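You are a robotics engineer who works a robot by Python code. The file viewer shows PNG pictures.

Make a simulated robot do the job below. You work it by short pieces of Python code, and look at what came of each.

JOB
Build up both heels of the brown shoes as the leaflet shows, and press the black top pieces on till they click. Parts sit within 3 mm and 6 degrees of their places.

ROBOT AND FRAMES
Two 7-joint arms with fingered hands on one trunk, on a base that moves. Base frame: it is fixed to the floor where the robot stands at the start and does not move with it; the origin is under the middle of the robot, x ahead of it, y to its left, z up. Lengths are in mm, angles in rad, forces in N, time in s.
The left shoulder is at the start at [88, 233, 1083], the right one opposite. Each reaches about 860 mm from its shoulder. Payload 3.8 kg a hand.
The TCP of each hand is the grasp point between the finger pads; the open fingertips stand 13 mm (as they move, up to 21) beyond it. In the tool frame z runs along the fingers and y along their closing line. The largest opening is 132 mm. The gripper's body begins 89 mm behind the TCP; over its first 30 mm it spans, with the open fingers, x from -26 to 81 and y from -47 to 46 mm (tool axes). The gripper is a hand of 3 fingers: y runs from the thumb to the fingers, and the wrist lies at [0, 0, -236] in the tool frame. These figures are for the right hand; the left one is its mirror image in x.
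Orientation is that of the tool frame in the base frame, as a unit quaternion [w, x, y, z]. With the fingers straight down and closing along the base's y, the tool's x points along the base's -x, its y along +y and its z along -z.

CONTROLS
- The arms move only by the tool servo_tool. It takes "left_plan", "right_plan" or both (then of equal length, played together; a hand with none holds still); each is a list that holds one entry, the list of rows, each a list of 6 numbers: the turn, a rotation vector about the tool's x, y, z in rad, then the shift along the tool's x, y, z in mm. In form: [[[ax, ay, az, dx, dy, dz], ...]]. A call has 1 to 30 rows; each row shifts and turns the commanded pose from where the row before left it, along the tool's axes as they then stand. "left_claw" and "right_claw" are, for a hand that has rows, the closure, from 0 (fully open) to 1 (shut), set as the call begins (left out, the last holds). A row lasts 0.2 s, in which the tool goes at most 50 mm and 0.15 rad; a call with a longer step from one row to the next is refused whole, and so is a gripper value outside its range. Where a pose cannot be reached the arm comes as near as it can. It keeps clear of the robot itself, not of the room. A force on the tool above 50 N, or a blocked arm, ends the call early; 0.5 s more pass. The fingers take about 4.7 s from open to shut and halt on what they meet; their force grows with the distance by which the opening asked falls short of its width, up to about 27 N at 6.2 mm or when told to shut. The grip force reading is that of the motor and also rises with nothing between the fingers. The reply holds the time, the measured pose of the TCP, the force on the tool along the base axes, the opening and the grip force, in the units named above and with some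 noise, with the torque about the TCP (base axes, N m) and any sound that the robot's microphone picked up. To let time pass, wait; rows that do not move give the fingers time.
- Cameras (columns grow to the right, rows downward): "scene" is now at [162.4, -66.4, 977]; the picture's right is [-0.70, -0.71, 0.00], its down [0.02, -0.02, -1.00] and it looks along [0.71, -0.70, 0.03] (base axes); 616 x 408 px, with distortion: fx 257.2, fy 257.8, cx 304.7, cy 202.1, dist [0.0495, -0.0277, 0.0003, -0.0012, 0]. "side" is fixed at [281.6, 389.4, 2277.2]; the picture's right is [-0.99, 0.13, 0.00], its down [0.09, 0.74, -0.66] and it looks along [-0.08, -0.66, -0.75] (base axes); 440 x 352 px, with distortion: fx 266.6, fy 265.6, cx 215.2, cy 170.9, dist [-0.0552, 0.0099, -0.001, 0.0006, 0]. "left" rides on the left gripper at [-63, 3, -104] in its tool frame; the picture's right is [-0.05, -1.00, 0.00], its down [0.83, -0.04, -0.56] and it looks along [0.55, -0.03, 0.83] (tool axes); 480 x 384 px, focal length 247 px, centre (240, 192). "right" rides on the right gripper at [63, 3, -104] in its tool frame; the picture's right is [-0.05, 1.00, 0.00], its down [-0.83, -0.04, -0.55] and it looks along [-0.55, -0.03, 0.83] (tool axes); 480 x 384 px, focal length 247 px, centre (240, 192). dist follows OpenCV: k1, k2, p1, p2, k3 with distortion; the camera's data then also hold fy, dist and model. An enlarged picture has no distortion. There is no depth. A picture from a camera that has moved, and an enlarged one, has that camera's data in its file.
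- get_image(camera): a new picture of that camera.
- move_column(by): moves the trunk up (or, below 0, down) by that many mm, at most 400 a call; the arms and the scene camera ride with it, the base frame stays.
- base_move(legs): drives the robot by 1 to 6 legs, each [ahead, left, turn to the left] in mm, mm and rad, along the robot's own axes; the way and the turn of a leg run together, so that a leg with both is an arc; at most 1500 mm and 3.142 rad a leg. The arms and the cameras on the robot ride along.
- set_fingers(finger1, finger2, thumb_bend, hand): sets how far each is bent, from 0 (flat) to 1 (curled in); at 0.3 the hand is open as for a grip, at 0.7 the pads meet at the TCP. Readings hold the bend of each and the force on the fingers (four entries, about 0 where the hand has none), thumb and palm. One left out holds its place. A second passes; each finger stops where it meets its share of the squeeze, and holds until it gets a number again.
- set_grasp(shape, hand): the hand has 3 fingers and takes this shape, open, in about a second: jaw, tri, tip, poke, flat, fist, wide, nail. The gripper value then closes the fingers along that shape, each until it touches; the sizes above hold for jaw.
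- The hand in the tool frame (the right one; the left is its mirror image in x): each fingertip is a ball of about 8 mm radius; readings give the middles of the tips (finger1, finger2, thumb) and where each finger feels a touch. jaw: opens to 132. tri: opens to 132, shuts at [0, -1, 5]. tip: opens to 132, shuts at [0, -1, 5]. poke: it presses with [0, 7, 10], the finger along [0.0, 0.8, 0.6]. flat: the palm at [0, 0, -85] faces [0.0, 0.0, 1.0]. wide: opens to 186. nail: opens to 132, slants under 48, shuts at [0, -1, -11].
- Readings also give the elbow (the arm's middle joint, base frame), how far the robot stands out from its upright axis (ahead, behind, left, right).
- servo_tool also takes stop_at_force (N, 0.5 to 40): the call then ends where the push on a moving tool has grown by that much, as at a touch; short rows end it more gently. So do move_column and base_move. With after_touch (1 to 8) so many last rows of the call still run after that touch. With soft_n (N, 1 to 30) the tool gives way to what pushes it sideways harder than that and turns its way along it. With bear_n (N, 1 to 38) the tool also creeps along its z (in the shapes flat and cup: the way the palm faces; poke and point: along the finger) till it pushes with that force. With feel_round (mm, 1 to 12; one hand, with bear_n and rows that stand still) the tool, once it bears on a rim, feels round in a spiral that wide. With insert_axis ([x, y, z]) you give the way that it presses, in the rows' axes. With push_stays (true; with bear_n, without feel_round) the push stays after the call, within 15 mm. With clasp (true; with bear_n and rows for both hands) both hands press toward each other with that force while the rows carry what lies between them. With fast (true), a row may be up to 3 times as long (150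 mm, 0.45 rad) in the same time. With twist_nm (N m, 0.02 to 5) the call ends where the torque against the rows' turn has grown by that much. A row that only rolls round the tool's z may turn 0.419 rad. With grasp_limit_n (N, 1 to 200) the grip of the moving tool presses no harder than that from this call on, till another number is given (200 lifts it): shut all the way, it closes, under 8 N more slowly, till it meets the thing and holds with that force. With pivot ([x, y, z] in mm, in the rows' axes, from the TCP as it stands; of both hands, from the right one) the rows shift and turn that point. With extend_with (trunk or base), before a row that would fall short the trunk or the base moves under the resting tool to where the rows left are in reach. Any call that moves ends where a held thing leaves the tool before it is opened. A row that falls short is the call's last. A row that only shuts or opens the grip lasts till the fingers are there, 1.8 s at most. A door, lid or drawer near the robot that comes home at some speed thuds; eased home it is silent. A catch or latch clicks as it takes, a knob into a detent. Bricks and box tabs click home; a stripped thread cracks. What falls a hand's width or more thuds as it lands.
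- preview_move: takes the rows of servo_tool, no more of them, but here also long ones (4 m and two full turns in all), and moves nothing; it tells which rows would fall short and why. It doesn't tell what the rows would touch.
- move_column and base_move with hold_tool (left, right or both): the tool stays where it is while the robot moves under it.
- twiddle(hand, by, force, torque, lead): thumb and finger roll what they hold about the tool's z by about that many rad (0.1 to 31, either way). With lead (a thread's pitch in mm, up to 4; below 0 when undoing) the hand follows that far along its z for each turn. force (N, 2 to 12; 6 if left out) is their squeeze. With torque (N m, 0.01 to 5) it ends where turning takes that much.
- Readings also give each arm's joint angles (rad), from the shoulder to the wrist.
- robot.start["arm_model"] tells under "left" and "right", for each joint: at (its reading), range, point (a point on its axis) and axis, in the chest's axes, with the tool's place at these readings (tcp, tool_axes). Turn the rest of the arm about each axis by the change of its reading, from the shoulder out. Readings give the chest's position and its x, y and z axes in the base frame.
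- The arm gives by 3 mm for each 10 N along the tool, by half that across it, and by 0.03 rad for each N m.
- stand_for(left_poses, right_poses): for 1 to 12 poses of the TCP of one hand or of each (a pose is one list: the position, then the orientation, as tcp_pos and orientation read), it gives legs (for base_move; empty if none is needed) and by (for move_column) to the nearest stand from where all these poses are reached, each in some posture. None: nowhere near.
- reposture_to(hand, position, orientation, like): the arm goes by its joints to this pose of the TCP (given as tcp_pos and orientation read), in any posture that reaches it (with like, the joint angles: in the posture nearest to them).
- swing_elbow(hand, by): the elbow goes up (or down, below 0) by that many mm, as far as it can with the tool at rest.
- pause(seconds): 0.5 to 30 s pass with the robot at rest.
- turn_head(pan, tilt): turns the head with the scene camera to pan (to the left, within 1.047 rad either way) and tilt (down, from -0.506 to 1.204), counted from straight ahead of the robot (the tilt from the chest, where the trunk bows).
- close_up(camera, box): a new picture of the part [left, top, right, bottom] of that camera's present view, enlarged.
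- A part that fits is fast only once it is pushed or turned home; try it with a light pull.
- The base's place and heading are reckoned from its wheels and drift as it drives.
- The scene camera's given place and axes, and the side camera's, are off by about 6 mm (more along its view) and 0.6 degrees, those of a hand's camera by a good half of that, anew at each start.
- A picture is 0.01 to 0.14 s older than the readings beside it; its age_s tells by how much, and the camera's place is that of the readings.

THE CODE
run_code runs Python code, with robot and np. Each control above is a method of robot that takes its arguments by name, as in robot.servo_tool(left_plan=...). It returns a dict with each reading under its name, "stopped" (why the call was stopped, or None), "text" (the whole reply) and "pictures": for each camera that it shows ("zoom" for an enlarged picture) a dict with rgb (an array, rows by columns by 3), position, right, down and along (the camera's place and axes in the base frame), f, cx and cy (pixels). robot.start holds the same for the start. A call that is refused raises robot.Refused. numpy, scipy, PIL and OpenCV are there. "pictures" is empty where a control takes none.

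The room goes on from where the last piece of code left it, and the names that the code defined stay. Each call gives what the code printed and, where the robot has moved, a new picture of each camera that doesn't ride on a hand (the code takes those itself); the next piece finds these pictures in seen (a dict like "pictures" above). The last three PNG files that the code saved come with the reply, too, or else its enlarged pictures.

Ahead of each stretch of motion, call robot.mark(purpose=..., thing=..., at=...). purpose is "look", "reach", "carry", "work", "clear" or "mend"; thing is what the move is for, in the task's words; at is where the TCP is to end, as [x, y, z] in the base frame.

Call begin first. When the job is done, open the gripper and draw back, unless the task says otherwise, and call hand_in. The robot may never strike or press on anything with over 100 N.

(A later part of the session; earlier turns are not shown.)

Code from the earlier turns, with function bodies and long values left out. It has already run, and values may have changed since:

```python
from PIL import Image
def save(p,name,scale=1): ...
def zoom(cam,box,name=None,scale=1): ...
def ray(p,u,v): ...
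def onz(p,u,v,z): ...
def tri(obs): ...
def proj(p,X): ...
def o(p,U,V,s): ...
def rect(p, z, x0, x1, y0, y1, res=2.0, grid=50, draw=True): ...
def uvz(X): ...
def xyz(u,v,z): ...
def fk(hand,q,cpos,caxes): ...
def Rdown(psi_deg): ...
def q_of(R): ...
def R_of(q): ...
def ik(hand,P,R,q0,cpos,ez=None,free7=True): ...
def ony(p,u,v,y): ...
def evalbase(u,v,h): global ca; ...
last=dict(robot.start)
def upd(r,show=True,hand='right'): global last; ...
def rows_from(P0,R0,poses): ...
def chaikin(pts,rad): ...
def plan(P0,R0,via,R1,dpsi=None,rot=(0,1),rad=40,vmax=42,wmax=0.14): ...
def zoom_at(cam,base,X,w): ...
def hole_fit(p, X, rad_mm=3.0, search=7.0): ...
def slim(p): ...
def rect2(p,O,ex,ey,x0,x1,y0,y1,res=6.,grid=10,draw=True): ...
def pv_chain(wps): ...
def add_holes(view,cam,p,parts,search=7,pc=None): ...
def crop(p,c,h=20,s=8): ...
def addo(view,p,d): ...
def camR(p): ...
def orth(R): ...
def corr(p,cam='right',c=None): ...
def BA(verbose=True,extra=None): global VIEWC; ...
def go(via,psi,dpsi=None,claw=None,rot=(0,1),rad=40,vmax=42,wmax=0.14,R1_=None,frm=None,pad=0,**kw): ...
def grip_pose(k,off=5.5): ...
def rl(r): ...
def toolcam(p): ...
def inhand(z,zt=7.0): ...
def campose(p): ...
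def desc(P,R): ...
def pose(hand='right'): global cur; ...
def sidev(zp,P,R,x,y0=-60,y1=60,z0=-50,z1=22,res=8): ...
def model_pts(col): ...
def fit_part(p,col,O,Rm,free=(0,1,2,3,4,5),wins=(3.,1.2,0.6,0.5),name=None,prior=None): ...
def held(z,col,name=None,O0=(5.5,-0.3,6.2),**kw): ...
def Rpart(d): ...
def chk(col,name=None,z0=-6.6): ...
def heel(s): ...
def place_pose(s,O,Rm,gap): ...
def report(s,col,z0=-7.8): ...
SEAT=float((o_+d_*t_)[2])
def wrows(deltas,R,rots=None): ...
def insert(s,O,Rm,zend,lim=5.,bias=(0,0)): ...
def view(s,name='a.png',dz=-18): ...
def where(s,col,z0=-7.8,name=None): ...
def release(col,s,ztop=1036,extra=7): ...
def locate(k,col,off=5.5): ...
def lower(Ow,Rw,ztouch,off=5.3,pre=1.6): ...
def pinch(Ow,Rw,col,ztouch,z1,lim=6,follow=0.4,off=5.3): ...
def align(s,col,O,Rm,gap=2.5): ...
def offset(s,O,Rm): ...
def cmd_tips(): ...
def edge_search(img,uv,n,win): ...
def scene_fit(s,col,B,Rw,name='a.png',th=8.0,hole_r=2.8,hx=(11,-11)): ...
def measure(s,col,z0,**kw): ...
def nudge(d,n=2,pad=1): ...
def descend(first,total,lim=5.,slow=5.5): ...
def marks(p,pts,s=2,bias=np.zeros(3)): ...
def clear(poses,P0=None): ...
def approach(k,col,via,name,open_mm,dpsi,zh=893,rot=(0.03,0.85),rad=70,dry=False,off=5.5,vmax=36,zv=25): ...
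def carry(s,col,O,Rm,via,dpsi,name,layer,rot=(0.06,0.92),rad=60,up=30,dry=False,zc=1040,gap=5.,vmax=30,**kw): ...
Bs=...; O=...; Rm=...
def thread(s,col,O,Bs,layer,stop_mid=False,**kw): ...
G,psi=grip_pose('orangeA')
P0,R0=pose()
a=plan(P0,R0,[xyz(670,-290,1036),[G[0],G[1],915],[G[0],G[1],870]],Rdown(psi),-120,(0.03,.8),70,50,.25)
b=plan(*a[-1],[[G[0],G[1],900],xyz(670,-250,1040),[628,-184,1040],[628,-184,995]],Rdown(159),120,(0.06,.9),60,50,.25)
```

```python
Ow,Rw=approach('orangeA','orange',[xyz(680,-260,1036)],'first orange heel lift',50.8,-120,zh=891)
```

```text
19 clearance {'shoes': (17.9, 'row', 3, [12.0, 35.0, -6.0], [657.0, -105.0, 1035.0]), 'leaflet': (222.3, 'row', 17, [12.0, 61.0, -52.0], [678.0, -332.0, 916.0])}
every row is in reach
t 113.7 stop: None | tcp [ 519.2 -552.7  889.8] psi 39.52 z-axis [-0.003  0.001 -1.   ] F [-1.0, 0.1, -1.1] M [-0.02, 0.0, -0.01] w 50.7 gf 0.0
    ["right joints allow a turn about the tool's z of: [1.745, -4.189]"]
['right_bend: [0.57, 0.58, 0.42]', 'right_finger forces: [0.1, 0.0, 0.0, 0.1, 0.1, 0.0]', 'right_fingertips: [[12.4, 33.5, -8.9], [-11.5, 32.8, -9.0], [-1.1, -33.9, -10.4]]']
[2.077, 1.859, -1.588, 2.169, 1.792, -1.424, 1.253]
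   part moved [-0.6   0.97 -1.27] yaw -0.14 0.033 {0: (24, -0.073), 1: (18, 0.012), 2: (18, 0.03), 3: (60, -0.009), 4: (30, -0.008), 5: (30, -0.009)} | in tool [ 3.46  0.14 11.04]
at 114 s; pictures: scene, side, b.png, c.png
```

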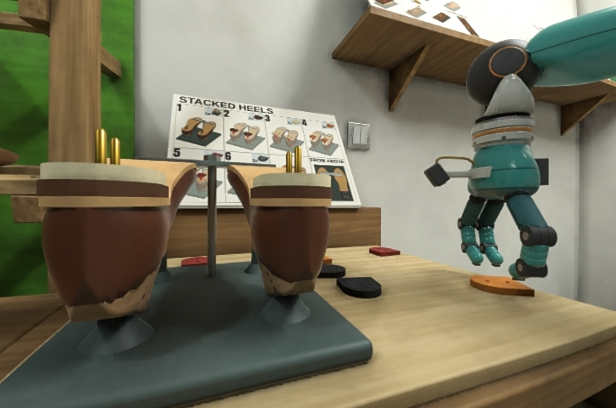

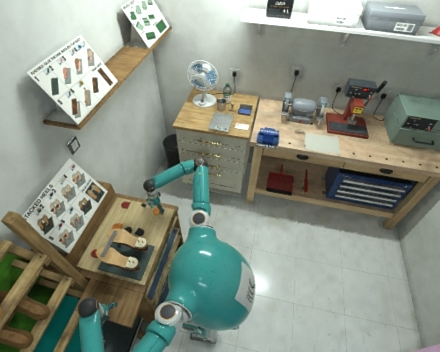

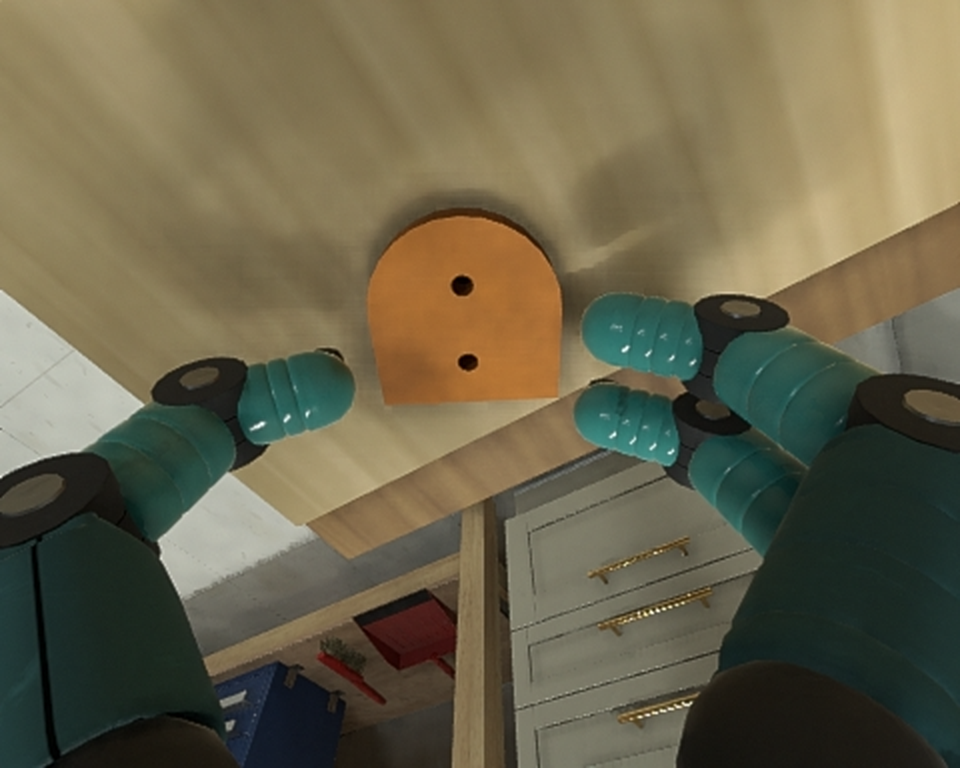

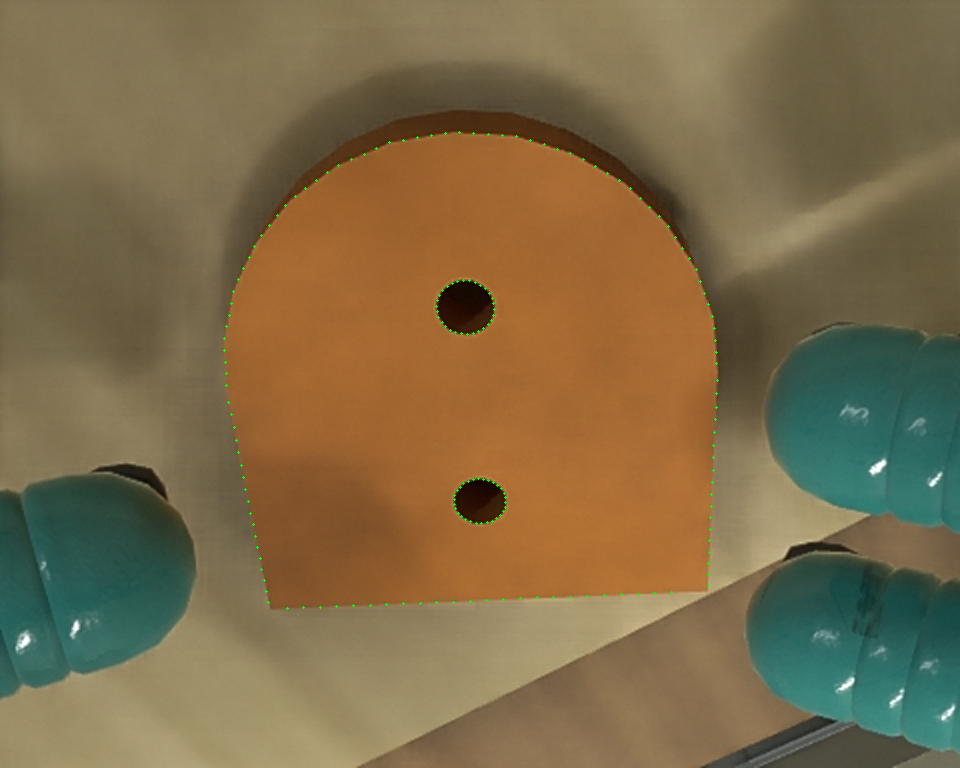

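```python
O,Rm=pinch(Ow,Rw,'orange',-8.5,-10.2,follow=0.3); zoom('scene',[440,230,580,323],'a.png',2)
```

```text
t 115.5 stop: None | tcp [ 517.9 -554.5  871.2] psi 39.52 z-axis [-0.003  0.001 -1.   ] F [0.7, 0.0, 0.2] M [-0.04, -0.01, 0.01] w 50.7 gf 0.1
    ["right joints allow a turn about the tool's z of: [1.745, -4.189]"]
['right_bend: [0.57, 0.58, 0.42]', 'right_finger forces: [0.0, 0.7, 0.0, 0.1, 0.1, 0.2]', 'right_fingertips: [[12.4, 33.5, -8.9], [-11.5, 32.8, -9.0], [-1.1, -33.9, -10.4]]', 'right_touch: [-, [-10.4, 29.9, 0.1], -]']
   held [ 4.6  -0.24 -8.62] rot(deg,tool) [0.1  0.47 0.09] 0.029 {0: (24, -0.017), 1: (18, -0.006), 2: (18, 0.006), 3: (60, -0.003), 4: (30, 0.001), 5: (30, -0.012)}
NOT closing: check
at 116 s; pictures: scene, side, c.png, a.png
```

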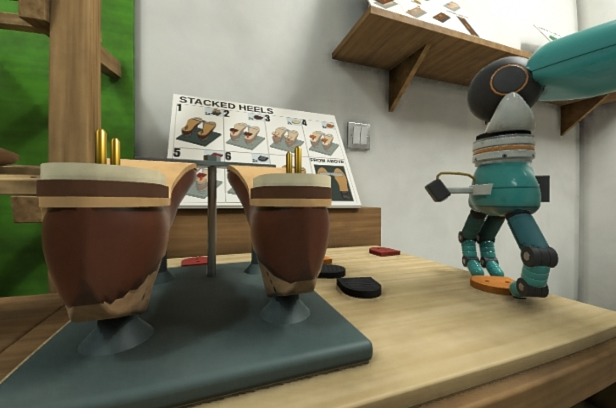

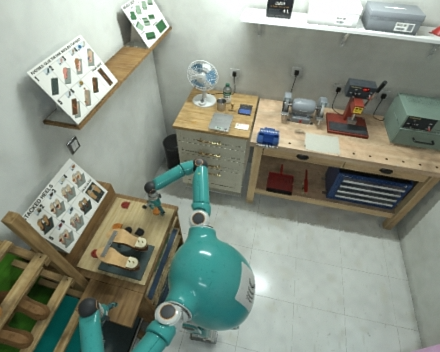

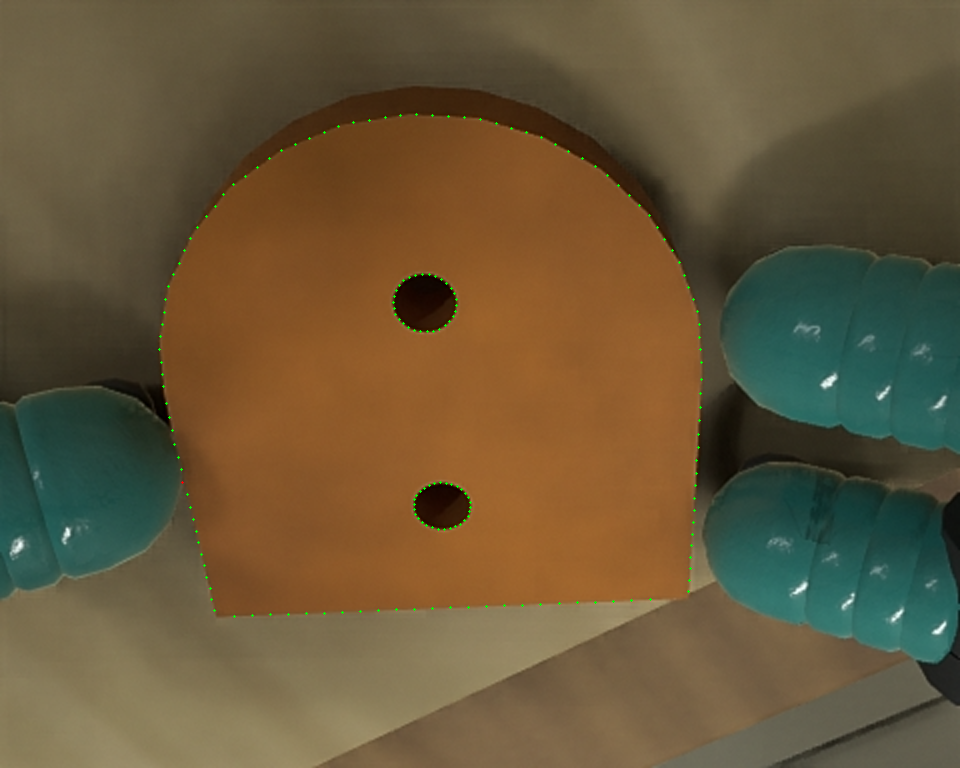

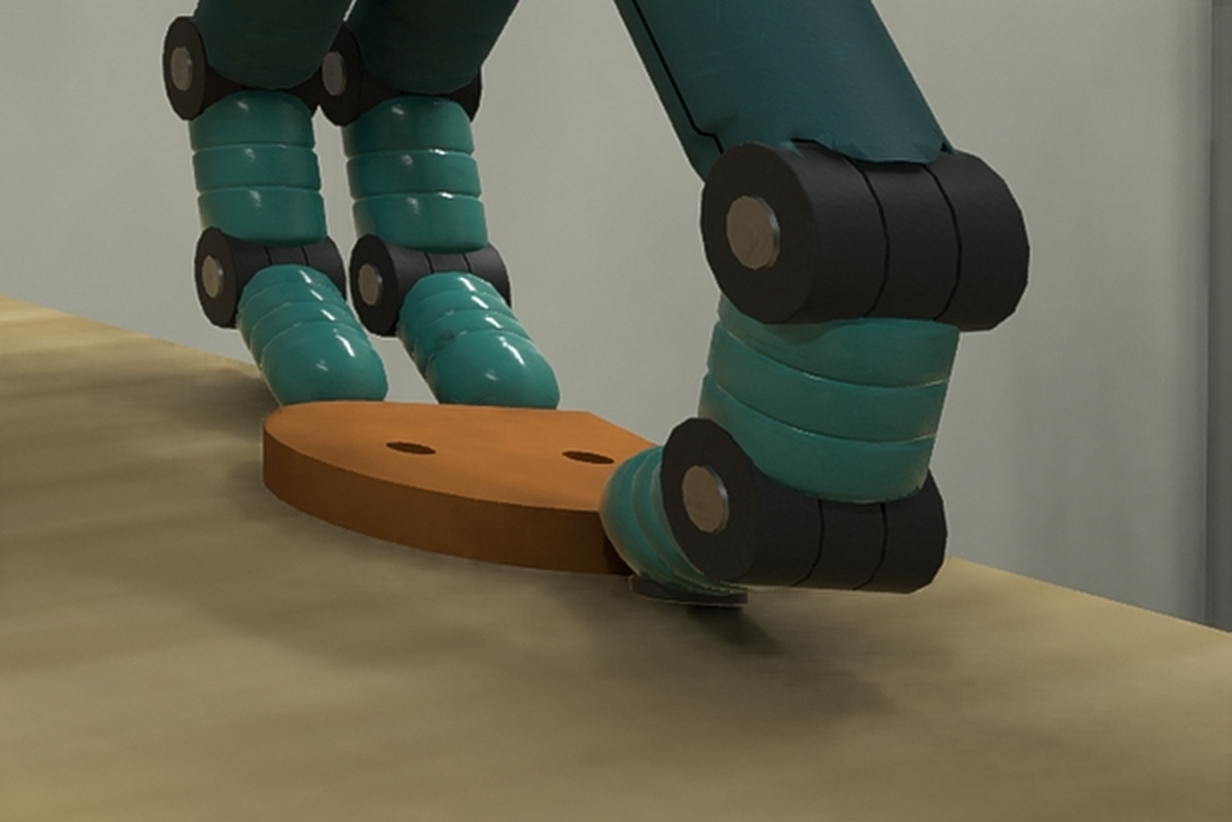

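```python
r=upd(robot.servo_tool(right_plan=[[[0,0,0,0,0,1.0],[0,0,0,0,0,0.5]]])); rl(r)
r=upd(robot.servo_tool(right_plan=[[[0,0,0,0,0,.3]]+[[0.]*6]*3],right_claw=1.0,grasp_limit_n=6)); rl(r)
O,Rm=chk('orange','c.png',z0=-10); zoom('scene',[440,230,580,323],'a.png',2)
```

```text
t 116.4 stop: None | tcp [ 518.  -554.5  870.9] psi 39.52 z-axis [-0.002 -0.001 -1.   ] F [-0.2, -1.0, 2.6] M [-0.06, -0.09, 0.0] w 50.4 gf 0.0
    ["right joints allow a turn about the tool's z of: [1.745, -4.189]"]
['right_bend: [0.57, 0.58, 0.42]', 'right_finger forces: [2.1, 1.0, 0.1, 0.1, 0.1, 0.0]', 'right_fingertips: [[12.4, 33.5, -8.9], [-11.5, 32.8, -9.0], [-1.1, -33.9, -10.4]]', 'right_touch: [[13.4, 29.2, -1.5], [-9.6, 30.2, -0.4], -]']
t 117.9 stop: None | tcp [ 517.8 -553.7  869. ] psi 39.52 z-axis [-0.002 -0.005 -1.   ] F [0.0, -0.3, 0.3] M [0.0, -0.02, 0.0] w 43.7 gf 6.0
    ["right joints allow a turn about the tool's z of: [1.745, -4.189]"]
['right_bend: [0.6, 0.6, 0.42]', 'right_finger forces: [2.6, 2.6, 0.0, 0.0, 4.5, 0.1]', 'right_fingertips: [[12.3, 31.0, -10.9], [-11.9, 30.7, -10.9], [0.4, -32.2, -12.0]]', 'right_touch: [[11.6, 24.6, -8.7], [-10.8, 24.7, -8.4], [-0.2, -25.1, -11.1]]']
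   held [  4.57   0.16 -10.85] rot(deg,tool) [0.81 0.45 0.32] 0.03 {0: (24, -0.021), 1: (10, 0.001), 2: (11, 0.004), 3: (55, -0.012), 4: (30, -0.02), 5: (30, -0.02)}
at 118 s; pictures: scene, side, c.png, a.png
```

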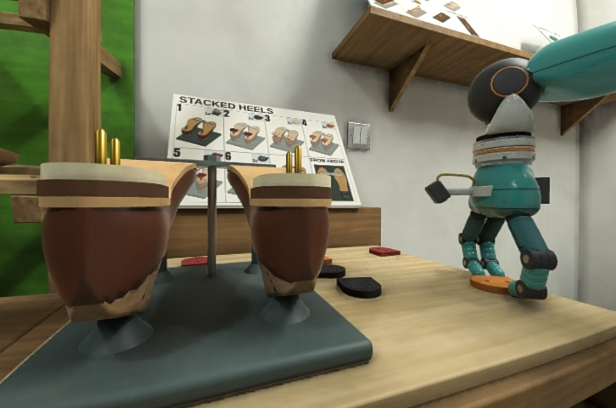

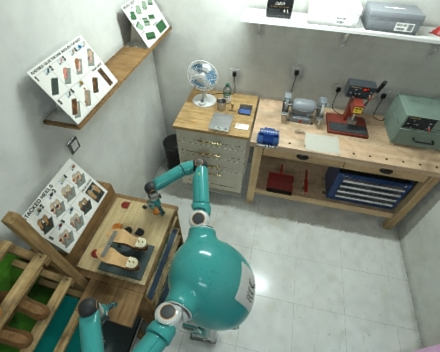

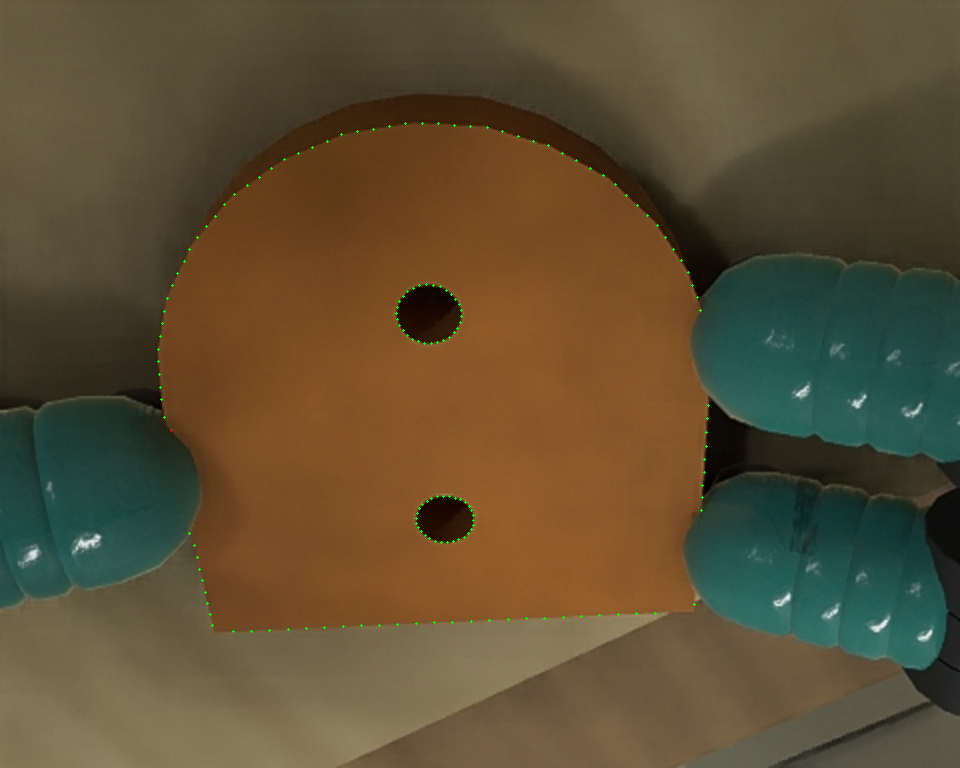

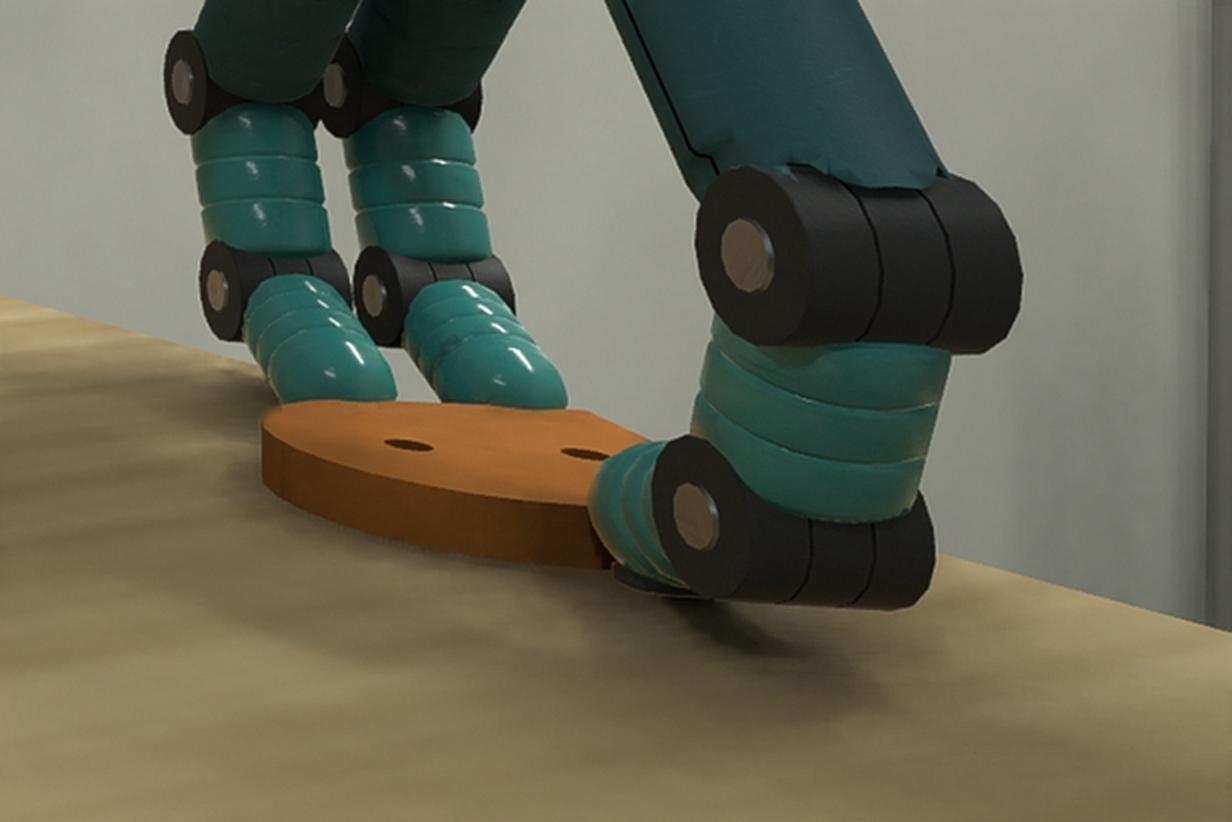

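```python
res=carry('L','orange',O,Rm,[xyz(675,-240,1040)],120,'first orange heel lift',2,zc=1038)
O,Rm,Bs,Ba=res
```

```text
cmd-meas [ 1.78 -1.76  0.97]
22 clearance {'shoes': (20.3, 'row', 16, [12.0, 35.0, -6.0], [655.0, 12.0, 1037.0]), 'leaflet': (218.9, 'row', 1, [12.0, 61.0, -52.0], [679.0, -326.0, 913.0])}
every row is in reach
t 122.6 stop: None | tcp [ 626.1 -183.5 1016. ] psi 159.02 z-axis [ 0.     0.002 -1.   ] F [-0.4, 0.2, -0.1] M [-0.04, 0.0, -0.01] w 43.2 gf 6.0
    ["right joints allow a turn about the tool's z of: [3.142, -3.142]"]
['right_bend: [0.6, 0.6, 0.42]', 'right_finger forces: [3.1, 3.2, 0.0, 0.0, 6.3, 0.0]', 'right_fingertips: [[11.9, 29.6, -11.1], [-12.8, 29.5, -10.2], [0.4, -32.2, -12.0]]', 'right_touch: [[11.0, 23.6, -10.6], [-10.8, 24.2, -9.9], [0.0, -25.4, -10.9]]']
   held [  4.54  -0.17 -10.72] rot(deg,tool) [0.58 0.38 0.35] 0.031 {0: (24, -0.02), 1: (9, -0.007), 2: (9, 0.003), 3: (54, -0.002), 4: (30, 0.0), 5: (30, -0.015)}
   arm: underside-peg tops [-1.7   0.35  5.45] yaw err -0.10 | [ 626.46 -182.38 1016.68] psi 159.18 z [-1.4  1.6] age 0.015
   scene: underside-peg tops [-1.92 -0.05  4.77] vs arm [-0.21 -0.39 -0.68] drot [-0.01 -0.46  0.24] shift [-0.9  1. ] inl 223 / 260
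at 123 s; pictures: scene, side, c.png, a.png
```

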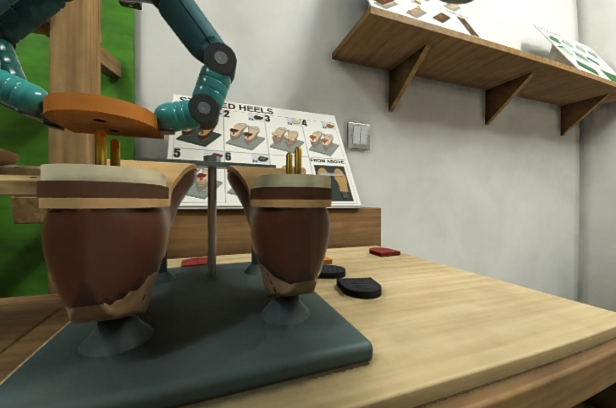

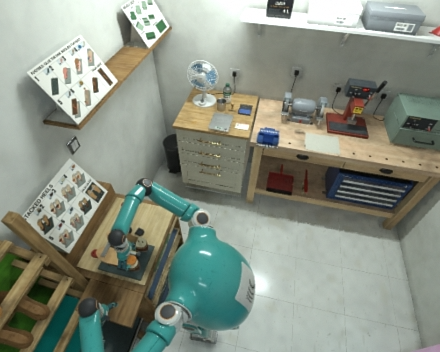

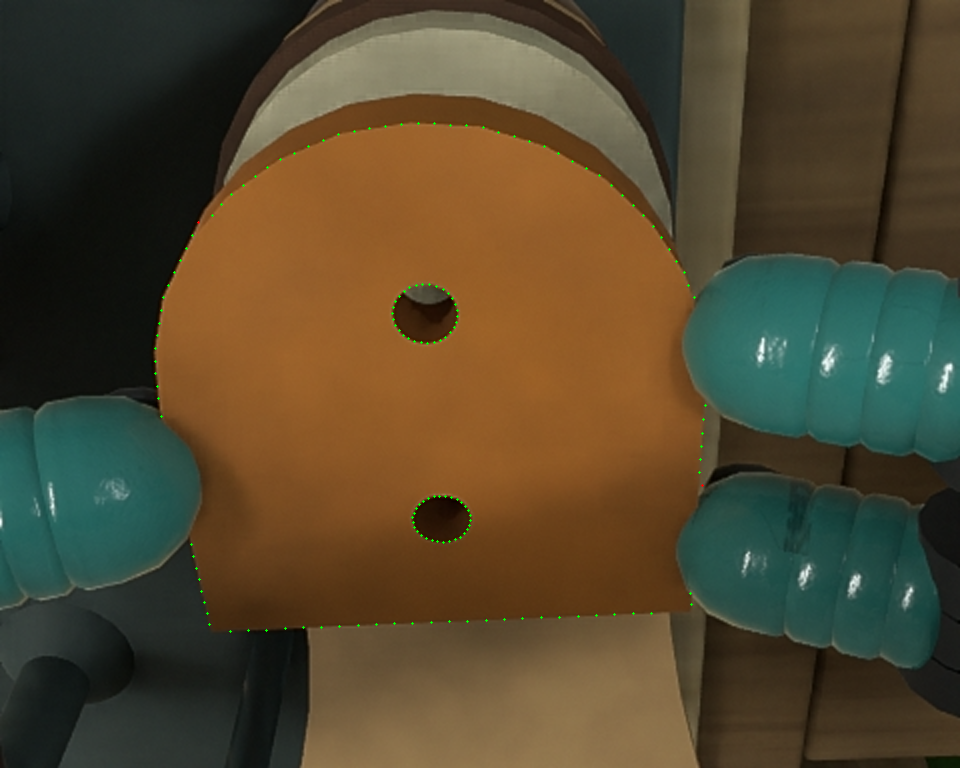

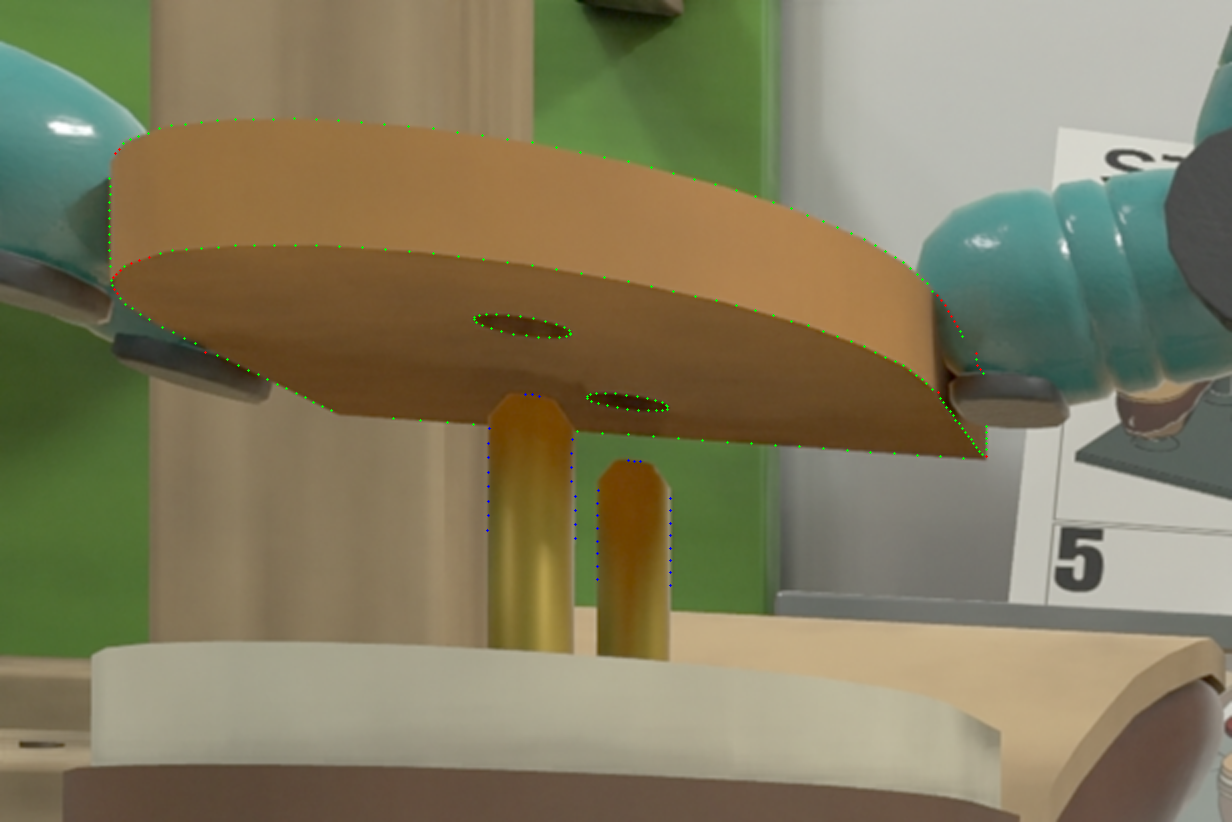

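```python
r=thread('L','orange',O,Bs,2)
_pp=place_pose
def place_pose(s,O,Rm,gap):
    T,psi=_pp(s,O,Rm,gap); return T+xyz(1.6,0.1,0.3),psi
```

```text
t 123.2 stop: None | tcp [ 628.4 -183.5 1013.5] psi 159.02 z-axis [ 0.     0.002 -1.   ] F [0.4, 0.0, 0.1] M [0.03, -0.03, 0.0] w 43.2 gf 6.0
    ["right joints allow a turn about the tool's z of: [3.142, -3.142]"]
   held [  4.54  -0.18 -10.73] rot(deg,tool) [0.56 0.39 0.35] 0.033 {0: (24, -0.024), 1: (9, -0.014), 2: (9, 0.004), 3: (54, 0.003), 4: (30, 0.002), 5: (30, -0.011)}
   arm: underside-peg tops [-0.61  0.09  2.51] yaw err -0.13 | [ 627.4  -183.   1013.74] psi 159.15 z [0.1 2.7] age 0.031
   scene: underside-peg tops [-0.87 -0.3   2.04] vs arm [-0.26 -0.39 -0.46] drot [-0.07 -0.35  0.19] shift [-0.4  1.4] inl 229 / 260
t 125.5 stop: None | tcp [ 629.6 -184.1  993.7] psi 159.02 z-axis [ 0.     0.002 -1.   ] F [-0.9, -0.6, -0.3] M [-0.02, -0.01, 0.01] w 43.1 gf 6.0
    ["right joints allow a turn about the tool's z of: [3.142, -3.142]"]
['right_bend: [0.6, 0.6, 0.42]', 'right_finger forces: [3.2, 3.2, 0.0, 0.0, 6.5, 0.0]', 'right_fingertips: [[11.9, 29.6, -11.1], [-12.8, 29.5, -10.2], [0.4, -32.2, -12.0]]', 'right_touch: [[10.3, 24.0, -10.3], [-11.3, 24.0, -9.6], [-0.1, -24.8, -9.4]]']
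   held [  4.57  -0.29 -10.61] rot(deg,tool) [0.48 0.31 0.34] 0.046 {0: (11, 0.006), 1: (8, 0.036), 2: (9, 0.013), 3: (54, -0.016), 4: (20, -0.05), 5: (26, -0.081)}
   underside: off (u,v) [ 0.58 -0.04] over seat 18.26 | tool [ 628.51 -183.44  992.9 ] psi 159.16 z [-1.7  4. ]
at 126 s; pictures: scene, side, c.png, a.png, b.png
```

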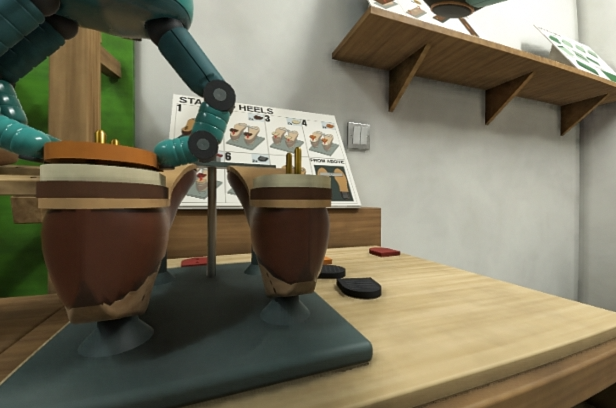

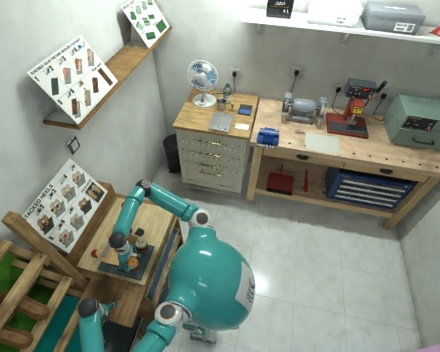

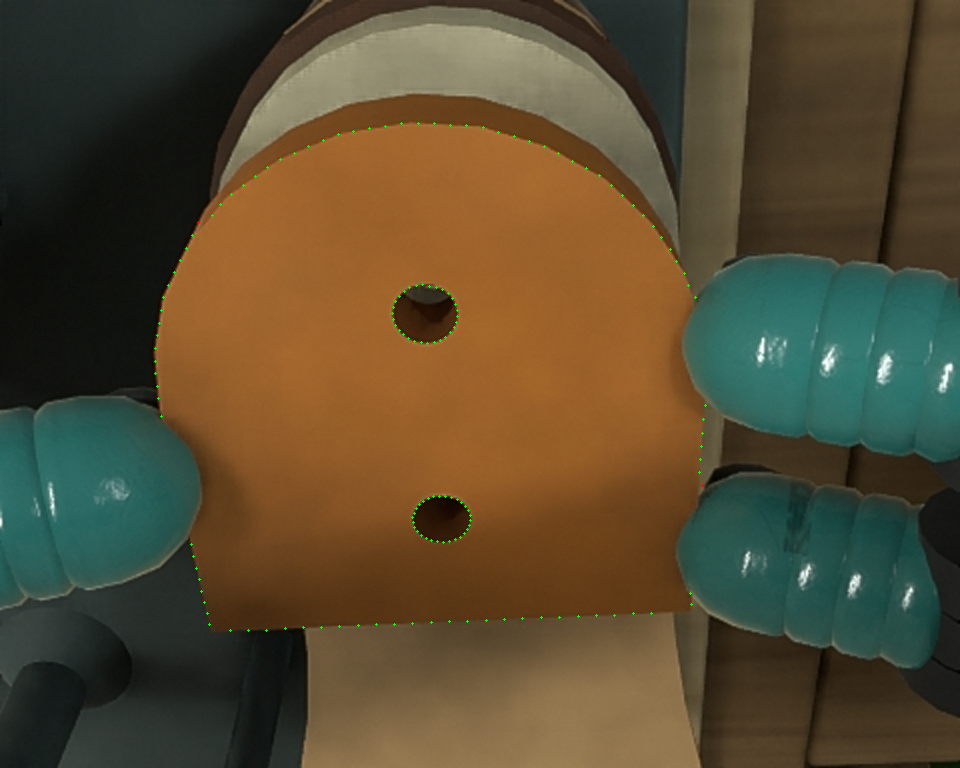

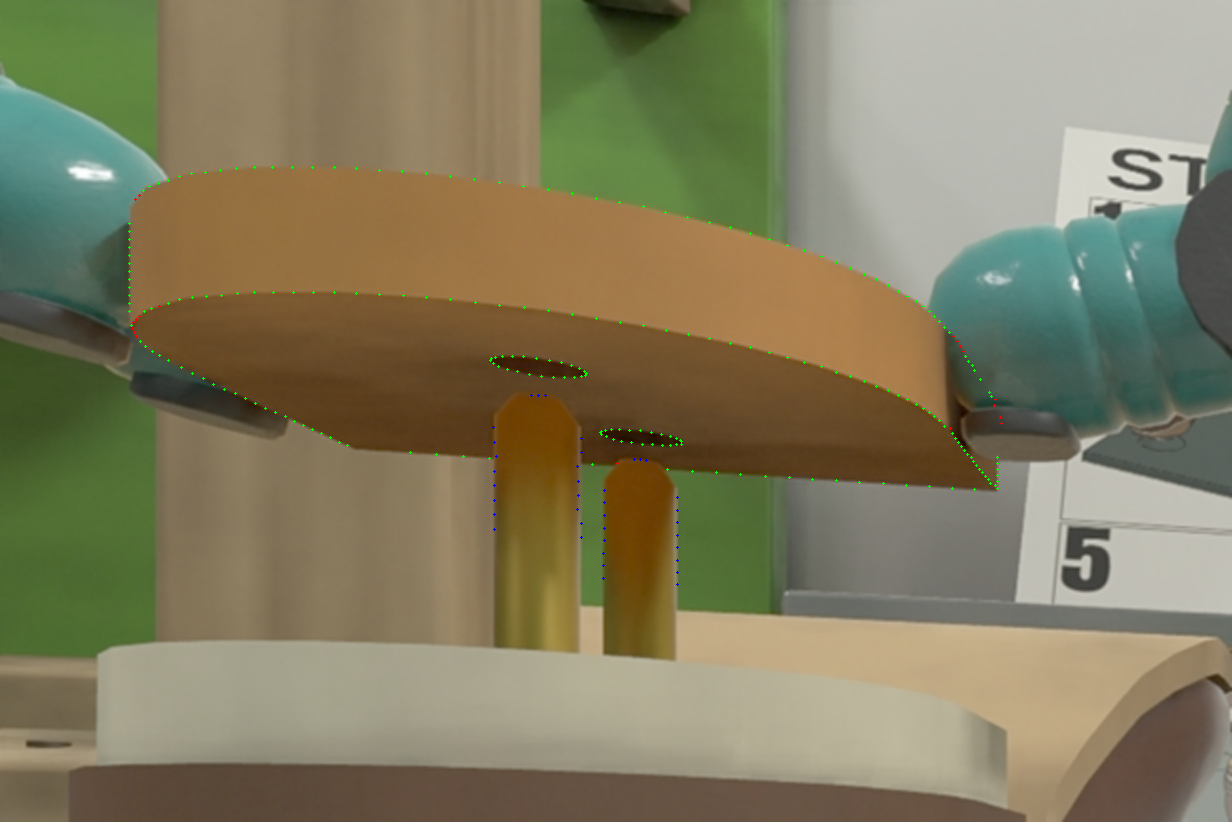

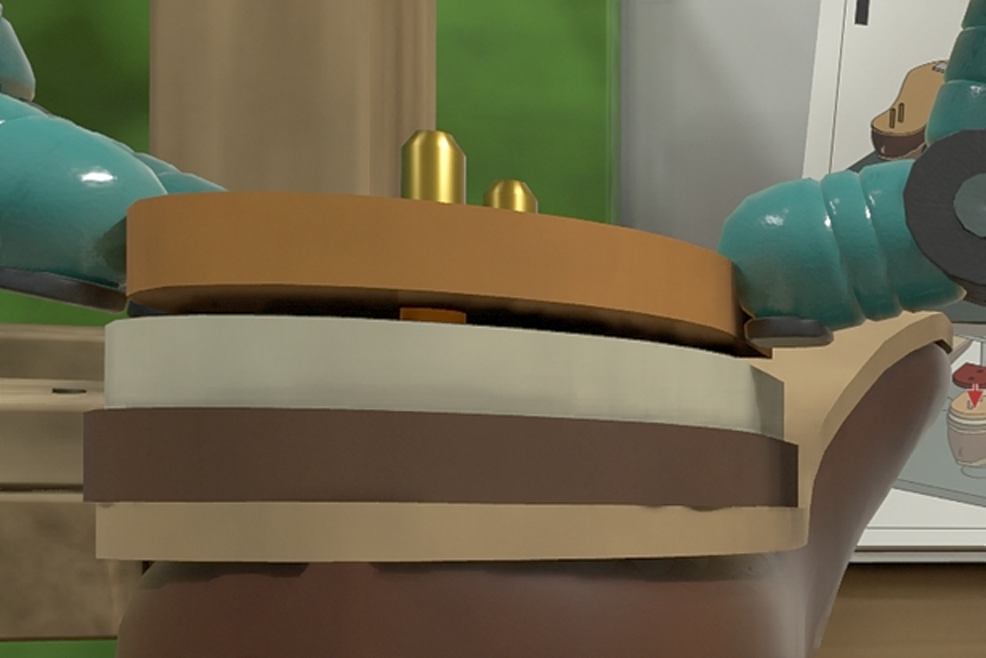

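```python
release('orange','L'); view('L')
Ow,Rw=approach('orangeB','orange',[xyz(790,-170,1046),xyz(868,-185,1010)],'second orange heel lift',50.8,-176,zh=891,rot=(0.02,0.82),zv=18)
```

```text
t 127.9 stop: None | tcp [ 629.3 -184.1 1037.4] psi 159.02 z-axis [ 0.002  0.002 -1.   ] F [-1.1, 1.0, -1.0] M [0.0, 0.0, 0.03] w 56.1 gf 0.0
    ["right joints allow a turn about the tool's z of: [3.142, -3.142]"]
['right_bend: [0.54, 0.55, 0.42]', 'right_finger forces: [0.0, 0.0, 0.0, 0.0, 0.1, 0.0]', 'right_fingertips: [[11.6, 36.8, -4.9], [-12.5, 35.4, -4.9], [-0.9, -36.4, -6.7]]']
27 clearance {'shoes': (17.7, 'row', 27, [0.0, -52.0, -19.0], [867.0, -172.0, 891.0]), 'leaflet': (59.0, 'row', 27, [68.0, 3.0, -120.0], [867.0, -172.0, 891.0])}
every row is in reach
t 133.6 stop: None | tcp [ 753.6 -464.7  891.8] psi -16.68 z-axis [-0.002 -0.002 -1.   ] F [0.3, 0.2, -0.1] M [0.04, 0.03, -0.02] w 50.6 gf 0.0
    ["right joints allow a turn about the tool's z of: [1.047, -5.236]"]
['right_bend: [0.58, 0.58, 0.42]', 'right_finger forces: [0.0, 0.0, 0.0, 0.0, 0.1, 0.0]', 'right_fingertips: [[12.2, 33.5, -8.7], [-11.9, 32.1, -9.1], [-0.2, -33.9, -10.0]]']
[2.288, 1.054, -1.833, 1.435, 1.967, -1.333, 2.257]
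   part moved [-1.2   0.7   0.35] yaw 0.02 0.032 {0: (15, -0.059), 1: (18, -0.012), 2: (18, 0.027), 3: (60, -0.002), 4: (30, -0.008), 5: (30, -0.026)} | in tool [ 4.2  -0.69 10.04]
at 134 s; pictures: scene, side, a.png, b.png, c.png
```

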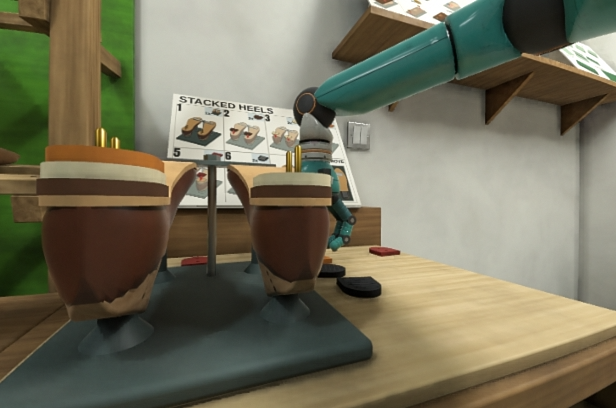

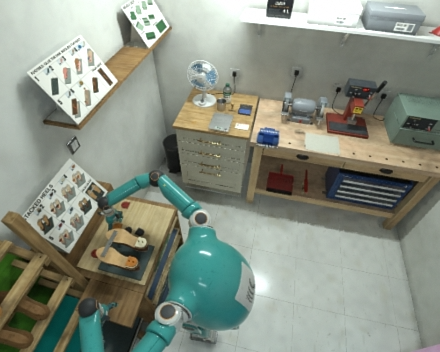

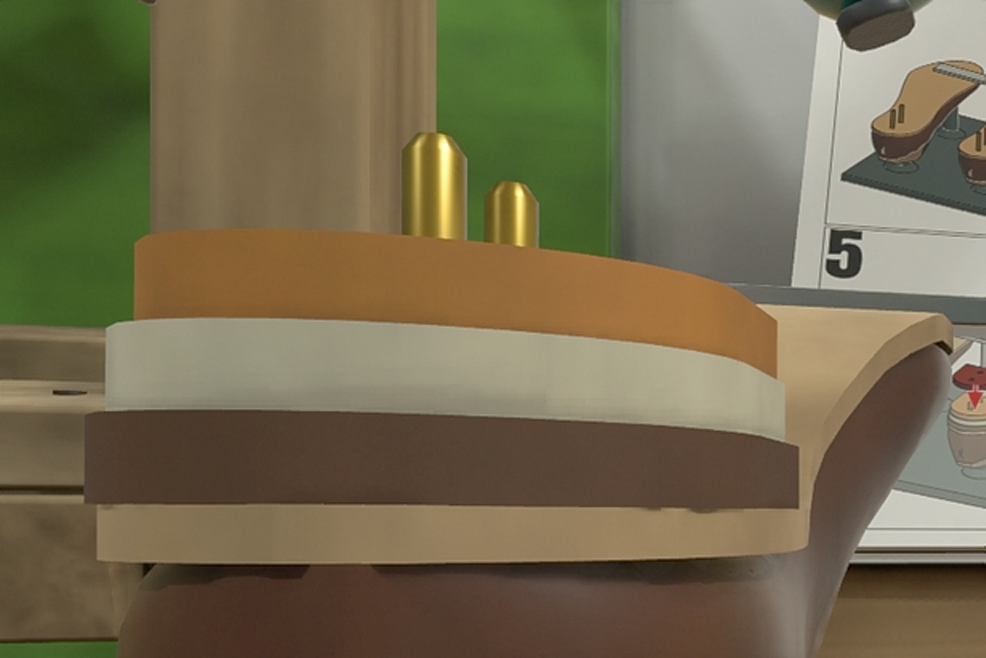

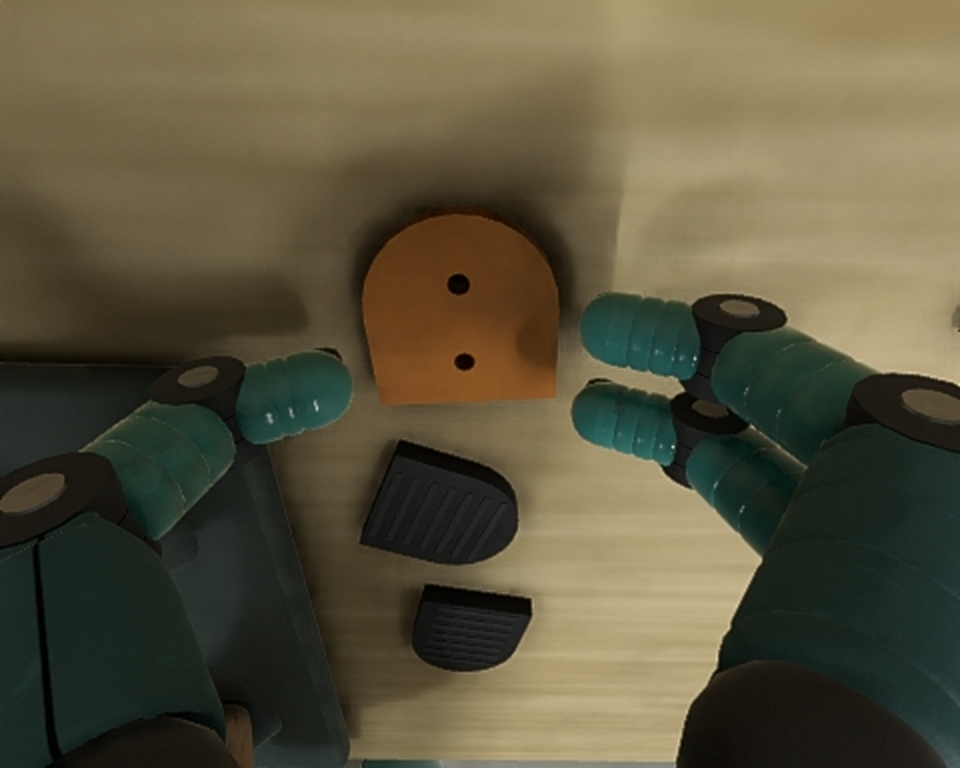

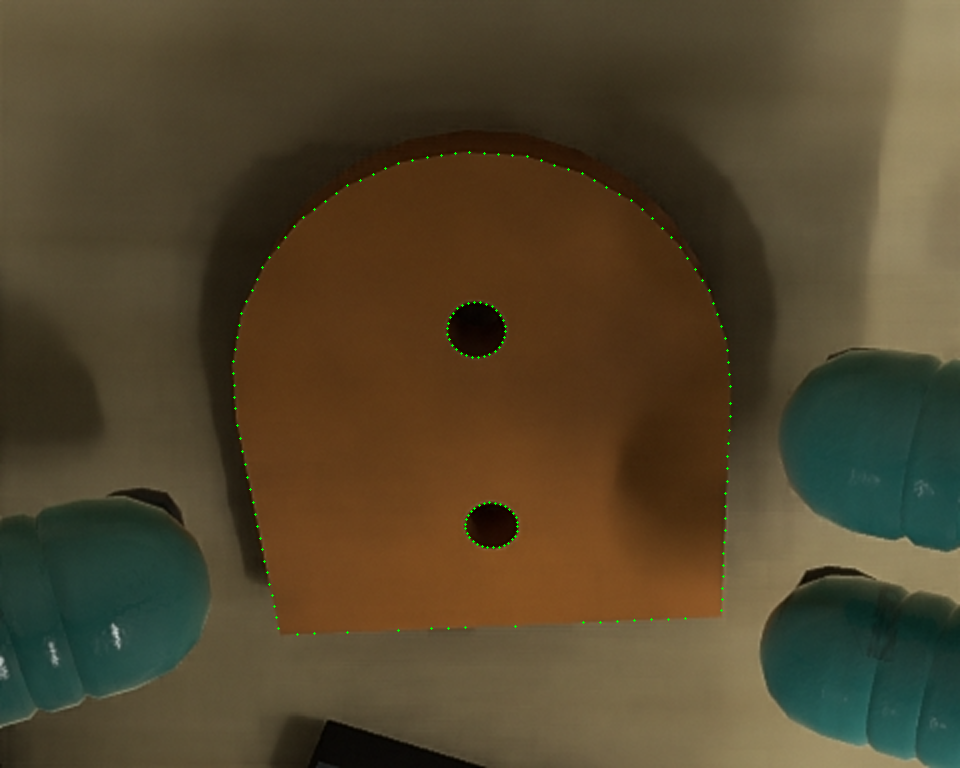

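```python
z=zoom('right',[0,150,200,310]); t=toolcam(z); t['rgb']=np.clip(z['rgb']*2.0,0,255).astype(np.uint8)
Image.fromarray(np.hstack([rect2(t,np.array([0,0,zz_]),np.array([1.,0,0]),np.array([0,-1.,0]),-70,20,20,110,7,5) for zz_ in (8.,18.)])).save('a.png')
```

```text
at 134 s; pictures: a.png
```

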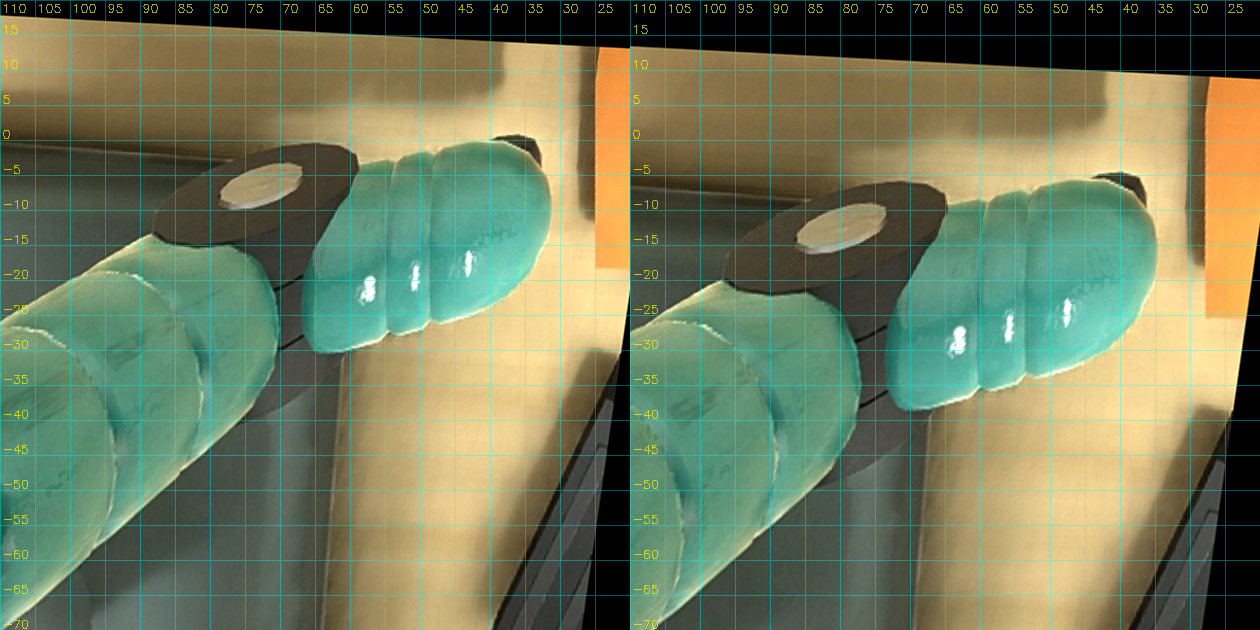

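```python
def pinch(Ow,Rw,col,ztouch,z1,lim=6,follow=0.4,off=5.3,pre=2.2):
    r=lower(Ow,Rw,ztouch,off=off,pre=pre)
    ff=last['right_finger forces']; tot=ff[0]+ff[1]+ff[4]
    O,Rm=chk(col,'c.png',z0=ztouch-0.5)
    if r['stopped'] or tot<0.6 or O[2]>ztouch+0.9:
        print('NOT closing: check'); return None,None
    r=upd(robot.servo_tool(right_plan=[[[0,0,0,0,0,follow+max(0,(3.8-tot)*.4)],[0,0,0,0,0,follow]]+[[0.]*6]*2],right_claw=1.0,grasp_limit_n=lim)); rl(r)
    return chk(col,'c.png',z0=z1)
O,Rm=pinch(Ow,Rw,'orange',-8.6,-10.5,follow=0.2)
```

```text
t 135.5 stop: None | tcp [ 754.4 -464.1  871.6] psi -16.68 z-axis [-0.002 -0.002 -1.   ] F [-0.7, 0.2, 2.5] M [-0.01, 0.02, -0.01] w 50.6 gf 0.0
    ["right joints allow a turn about the tool's z of: [1.047, -5.236]"]
['right_bend: [0.58, 0.57, 0.42]', 'right_finger forces: [0.0, 1.4, 0.0, 0.1, 0.6, 0.1]', 'right_fingertips: [[12.2, 33.5, -8.7], [-12.3, 33.3, -8.5], [-0.2, -33.9, -10.0]]', 'right_touch: [-, [-12.0, 30.3, 0.4], [1.0, -28.7, 0.1]]']
   held [ 4.33  0.52 -8.72] rot(deg,tool) [0.34 0.34 0.14] 0.031 {0: (15, -0.028), 1: (18, -0.0), 2: (18, 0.005), 3: (60, -0.012), 4: (30, -0.01), 5: (30, -0.023)}
t 136.9 stop: None | tcp [ 753.6 -464.7  870. ] psi -16.68 z-axis [ 0. -0. -1.] F [0.9, 0.8, 1.2] M [-0.04, 0.03, 0.01] w 43.7 gf 5.9
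    ["right joints allow a turn about the tool's z of: [1.047, -5.236]"]
['right_bend: [0.6, 0.6, 0.42]', 'right_finger forces: [2.7, 2.9, 0.0, 0.1, 4.3, 0.0]', 'right_fingertips: [[12.4, 30.2, -11.0], [-12.9, 31.3, -10.9], [-0.1, -32.0, -12.4]]', 'right_touch: [[11.4, 25.7, -9.3], [-10.5, 24.7, -8.3], [-0.2, -24.6, -11.0]]']
   held [  4.17  -0.08 -10.66] rot(deg,tool) [0.18 0.3  0.31] 0.031 {0: (15, -0.026), 1: (11, 0.009), 2: (11, 0.017), 3: (54, -0.009), 4: (30, -0.021), 5: (30, -0.02)}
at 137 s; pictures: scene, side, c.png
```

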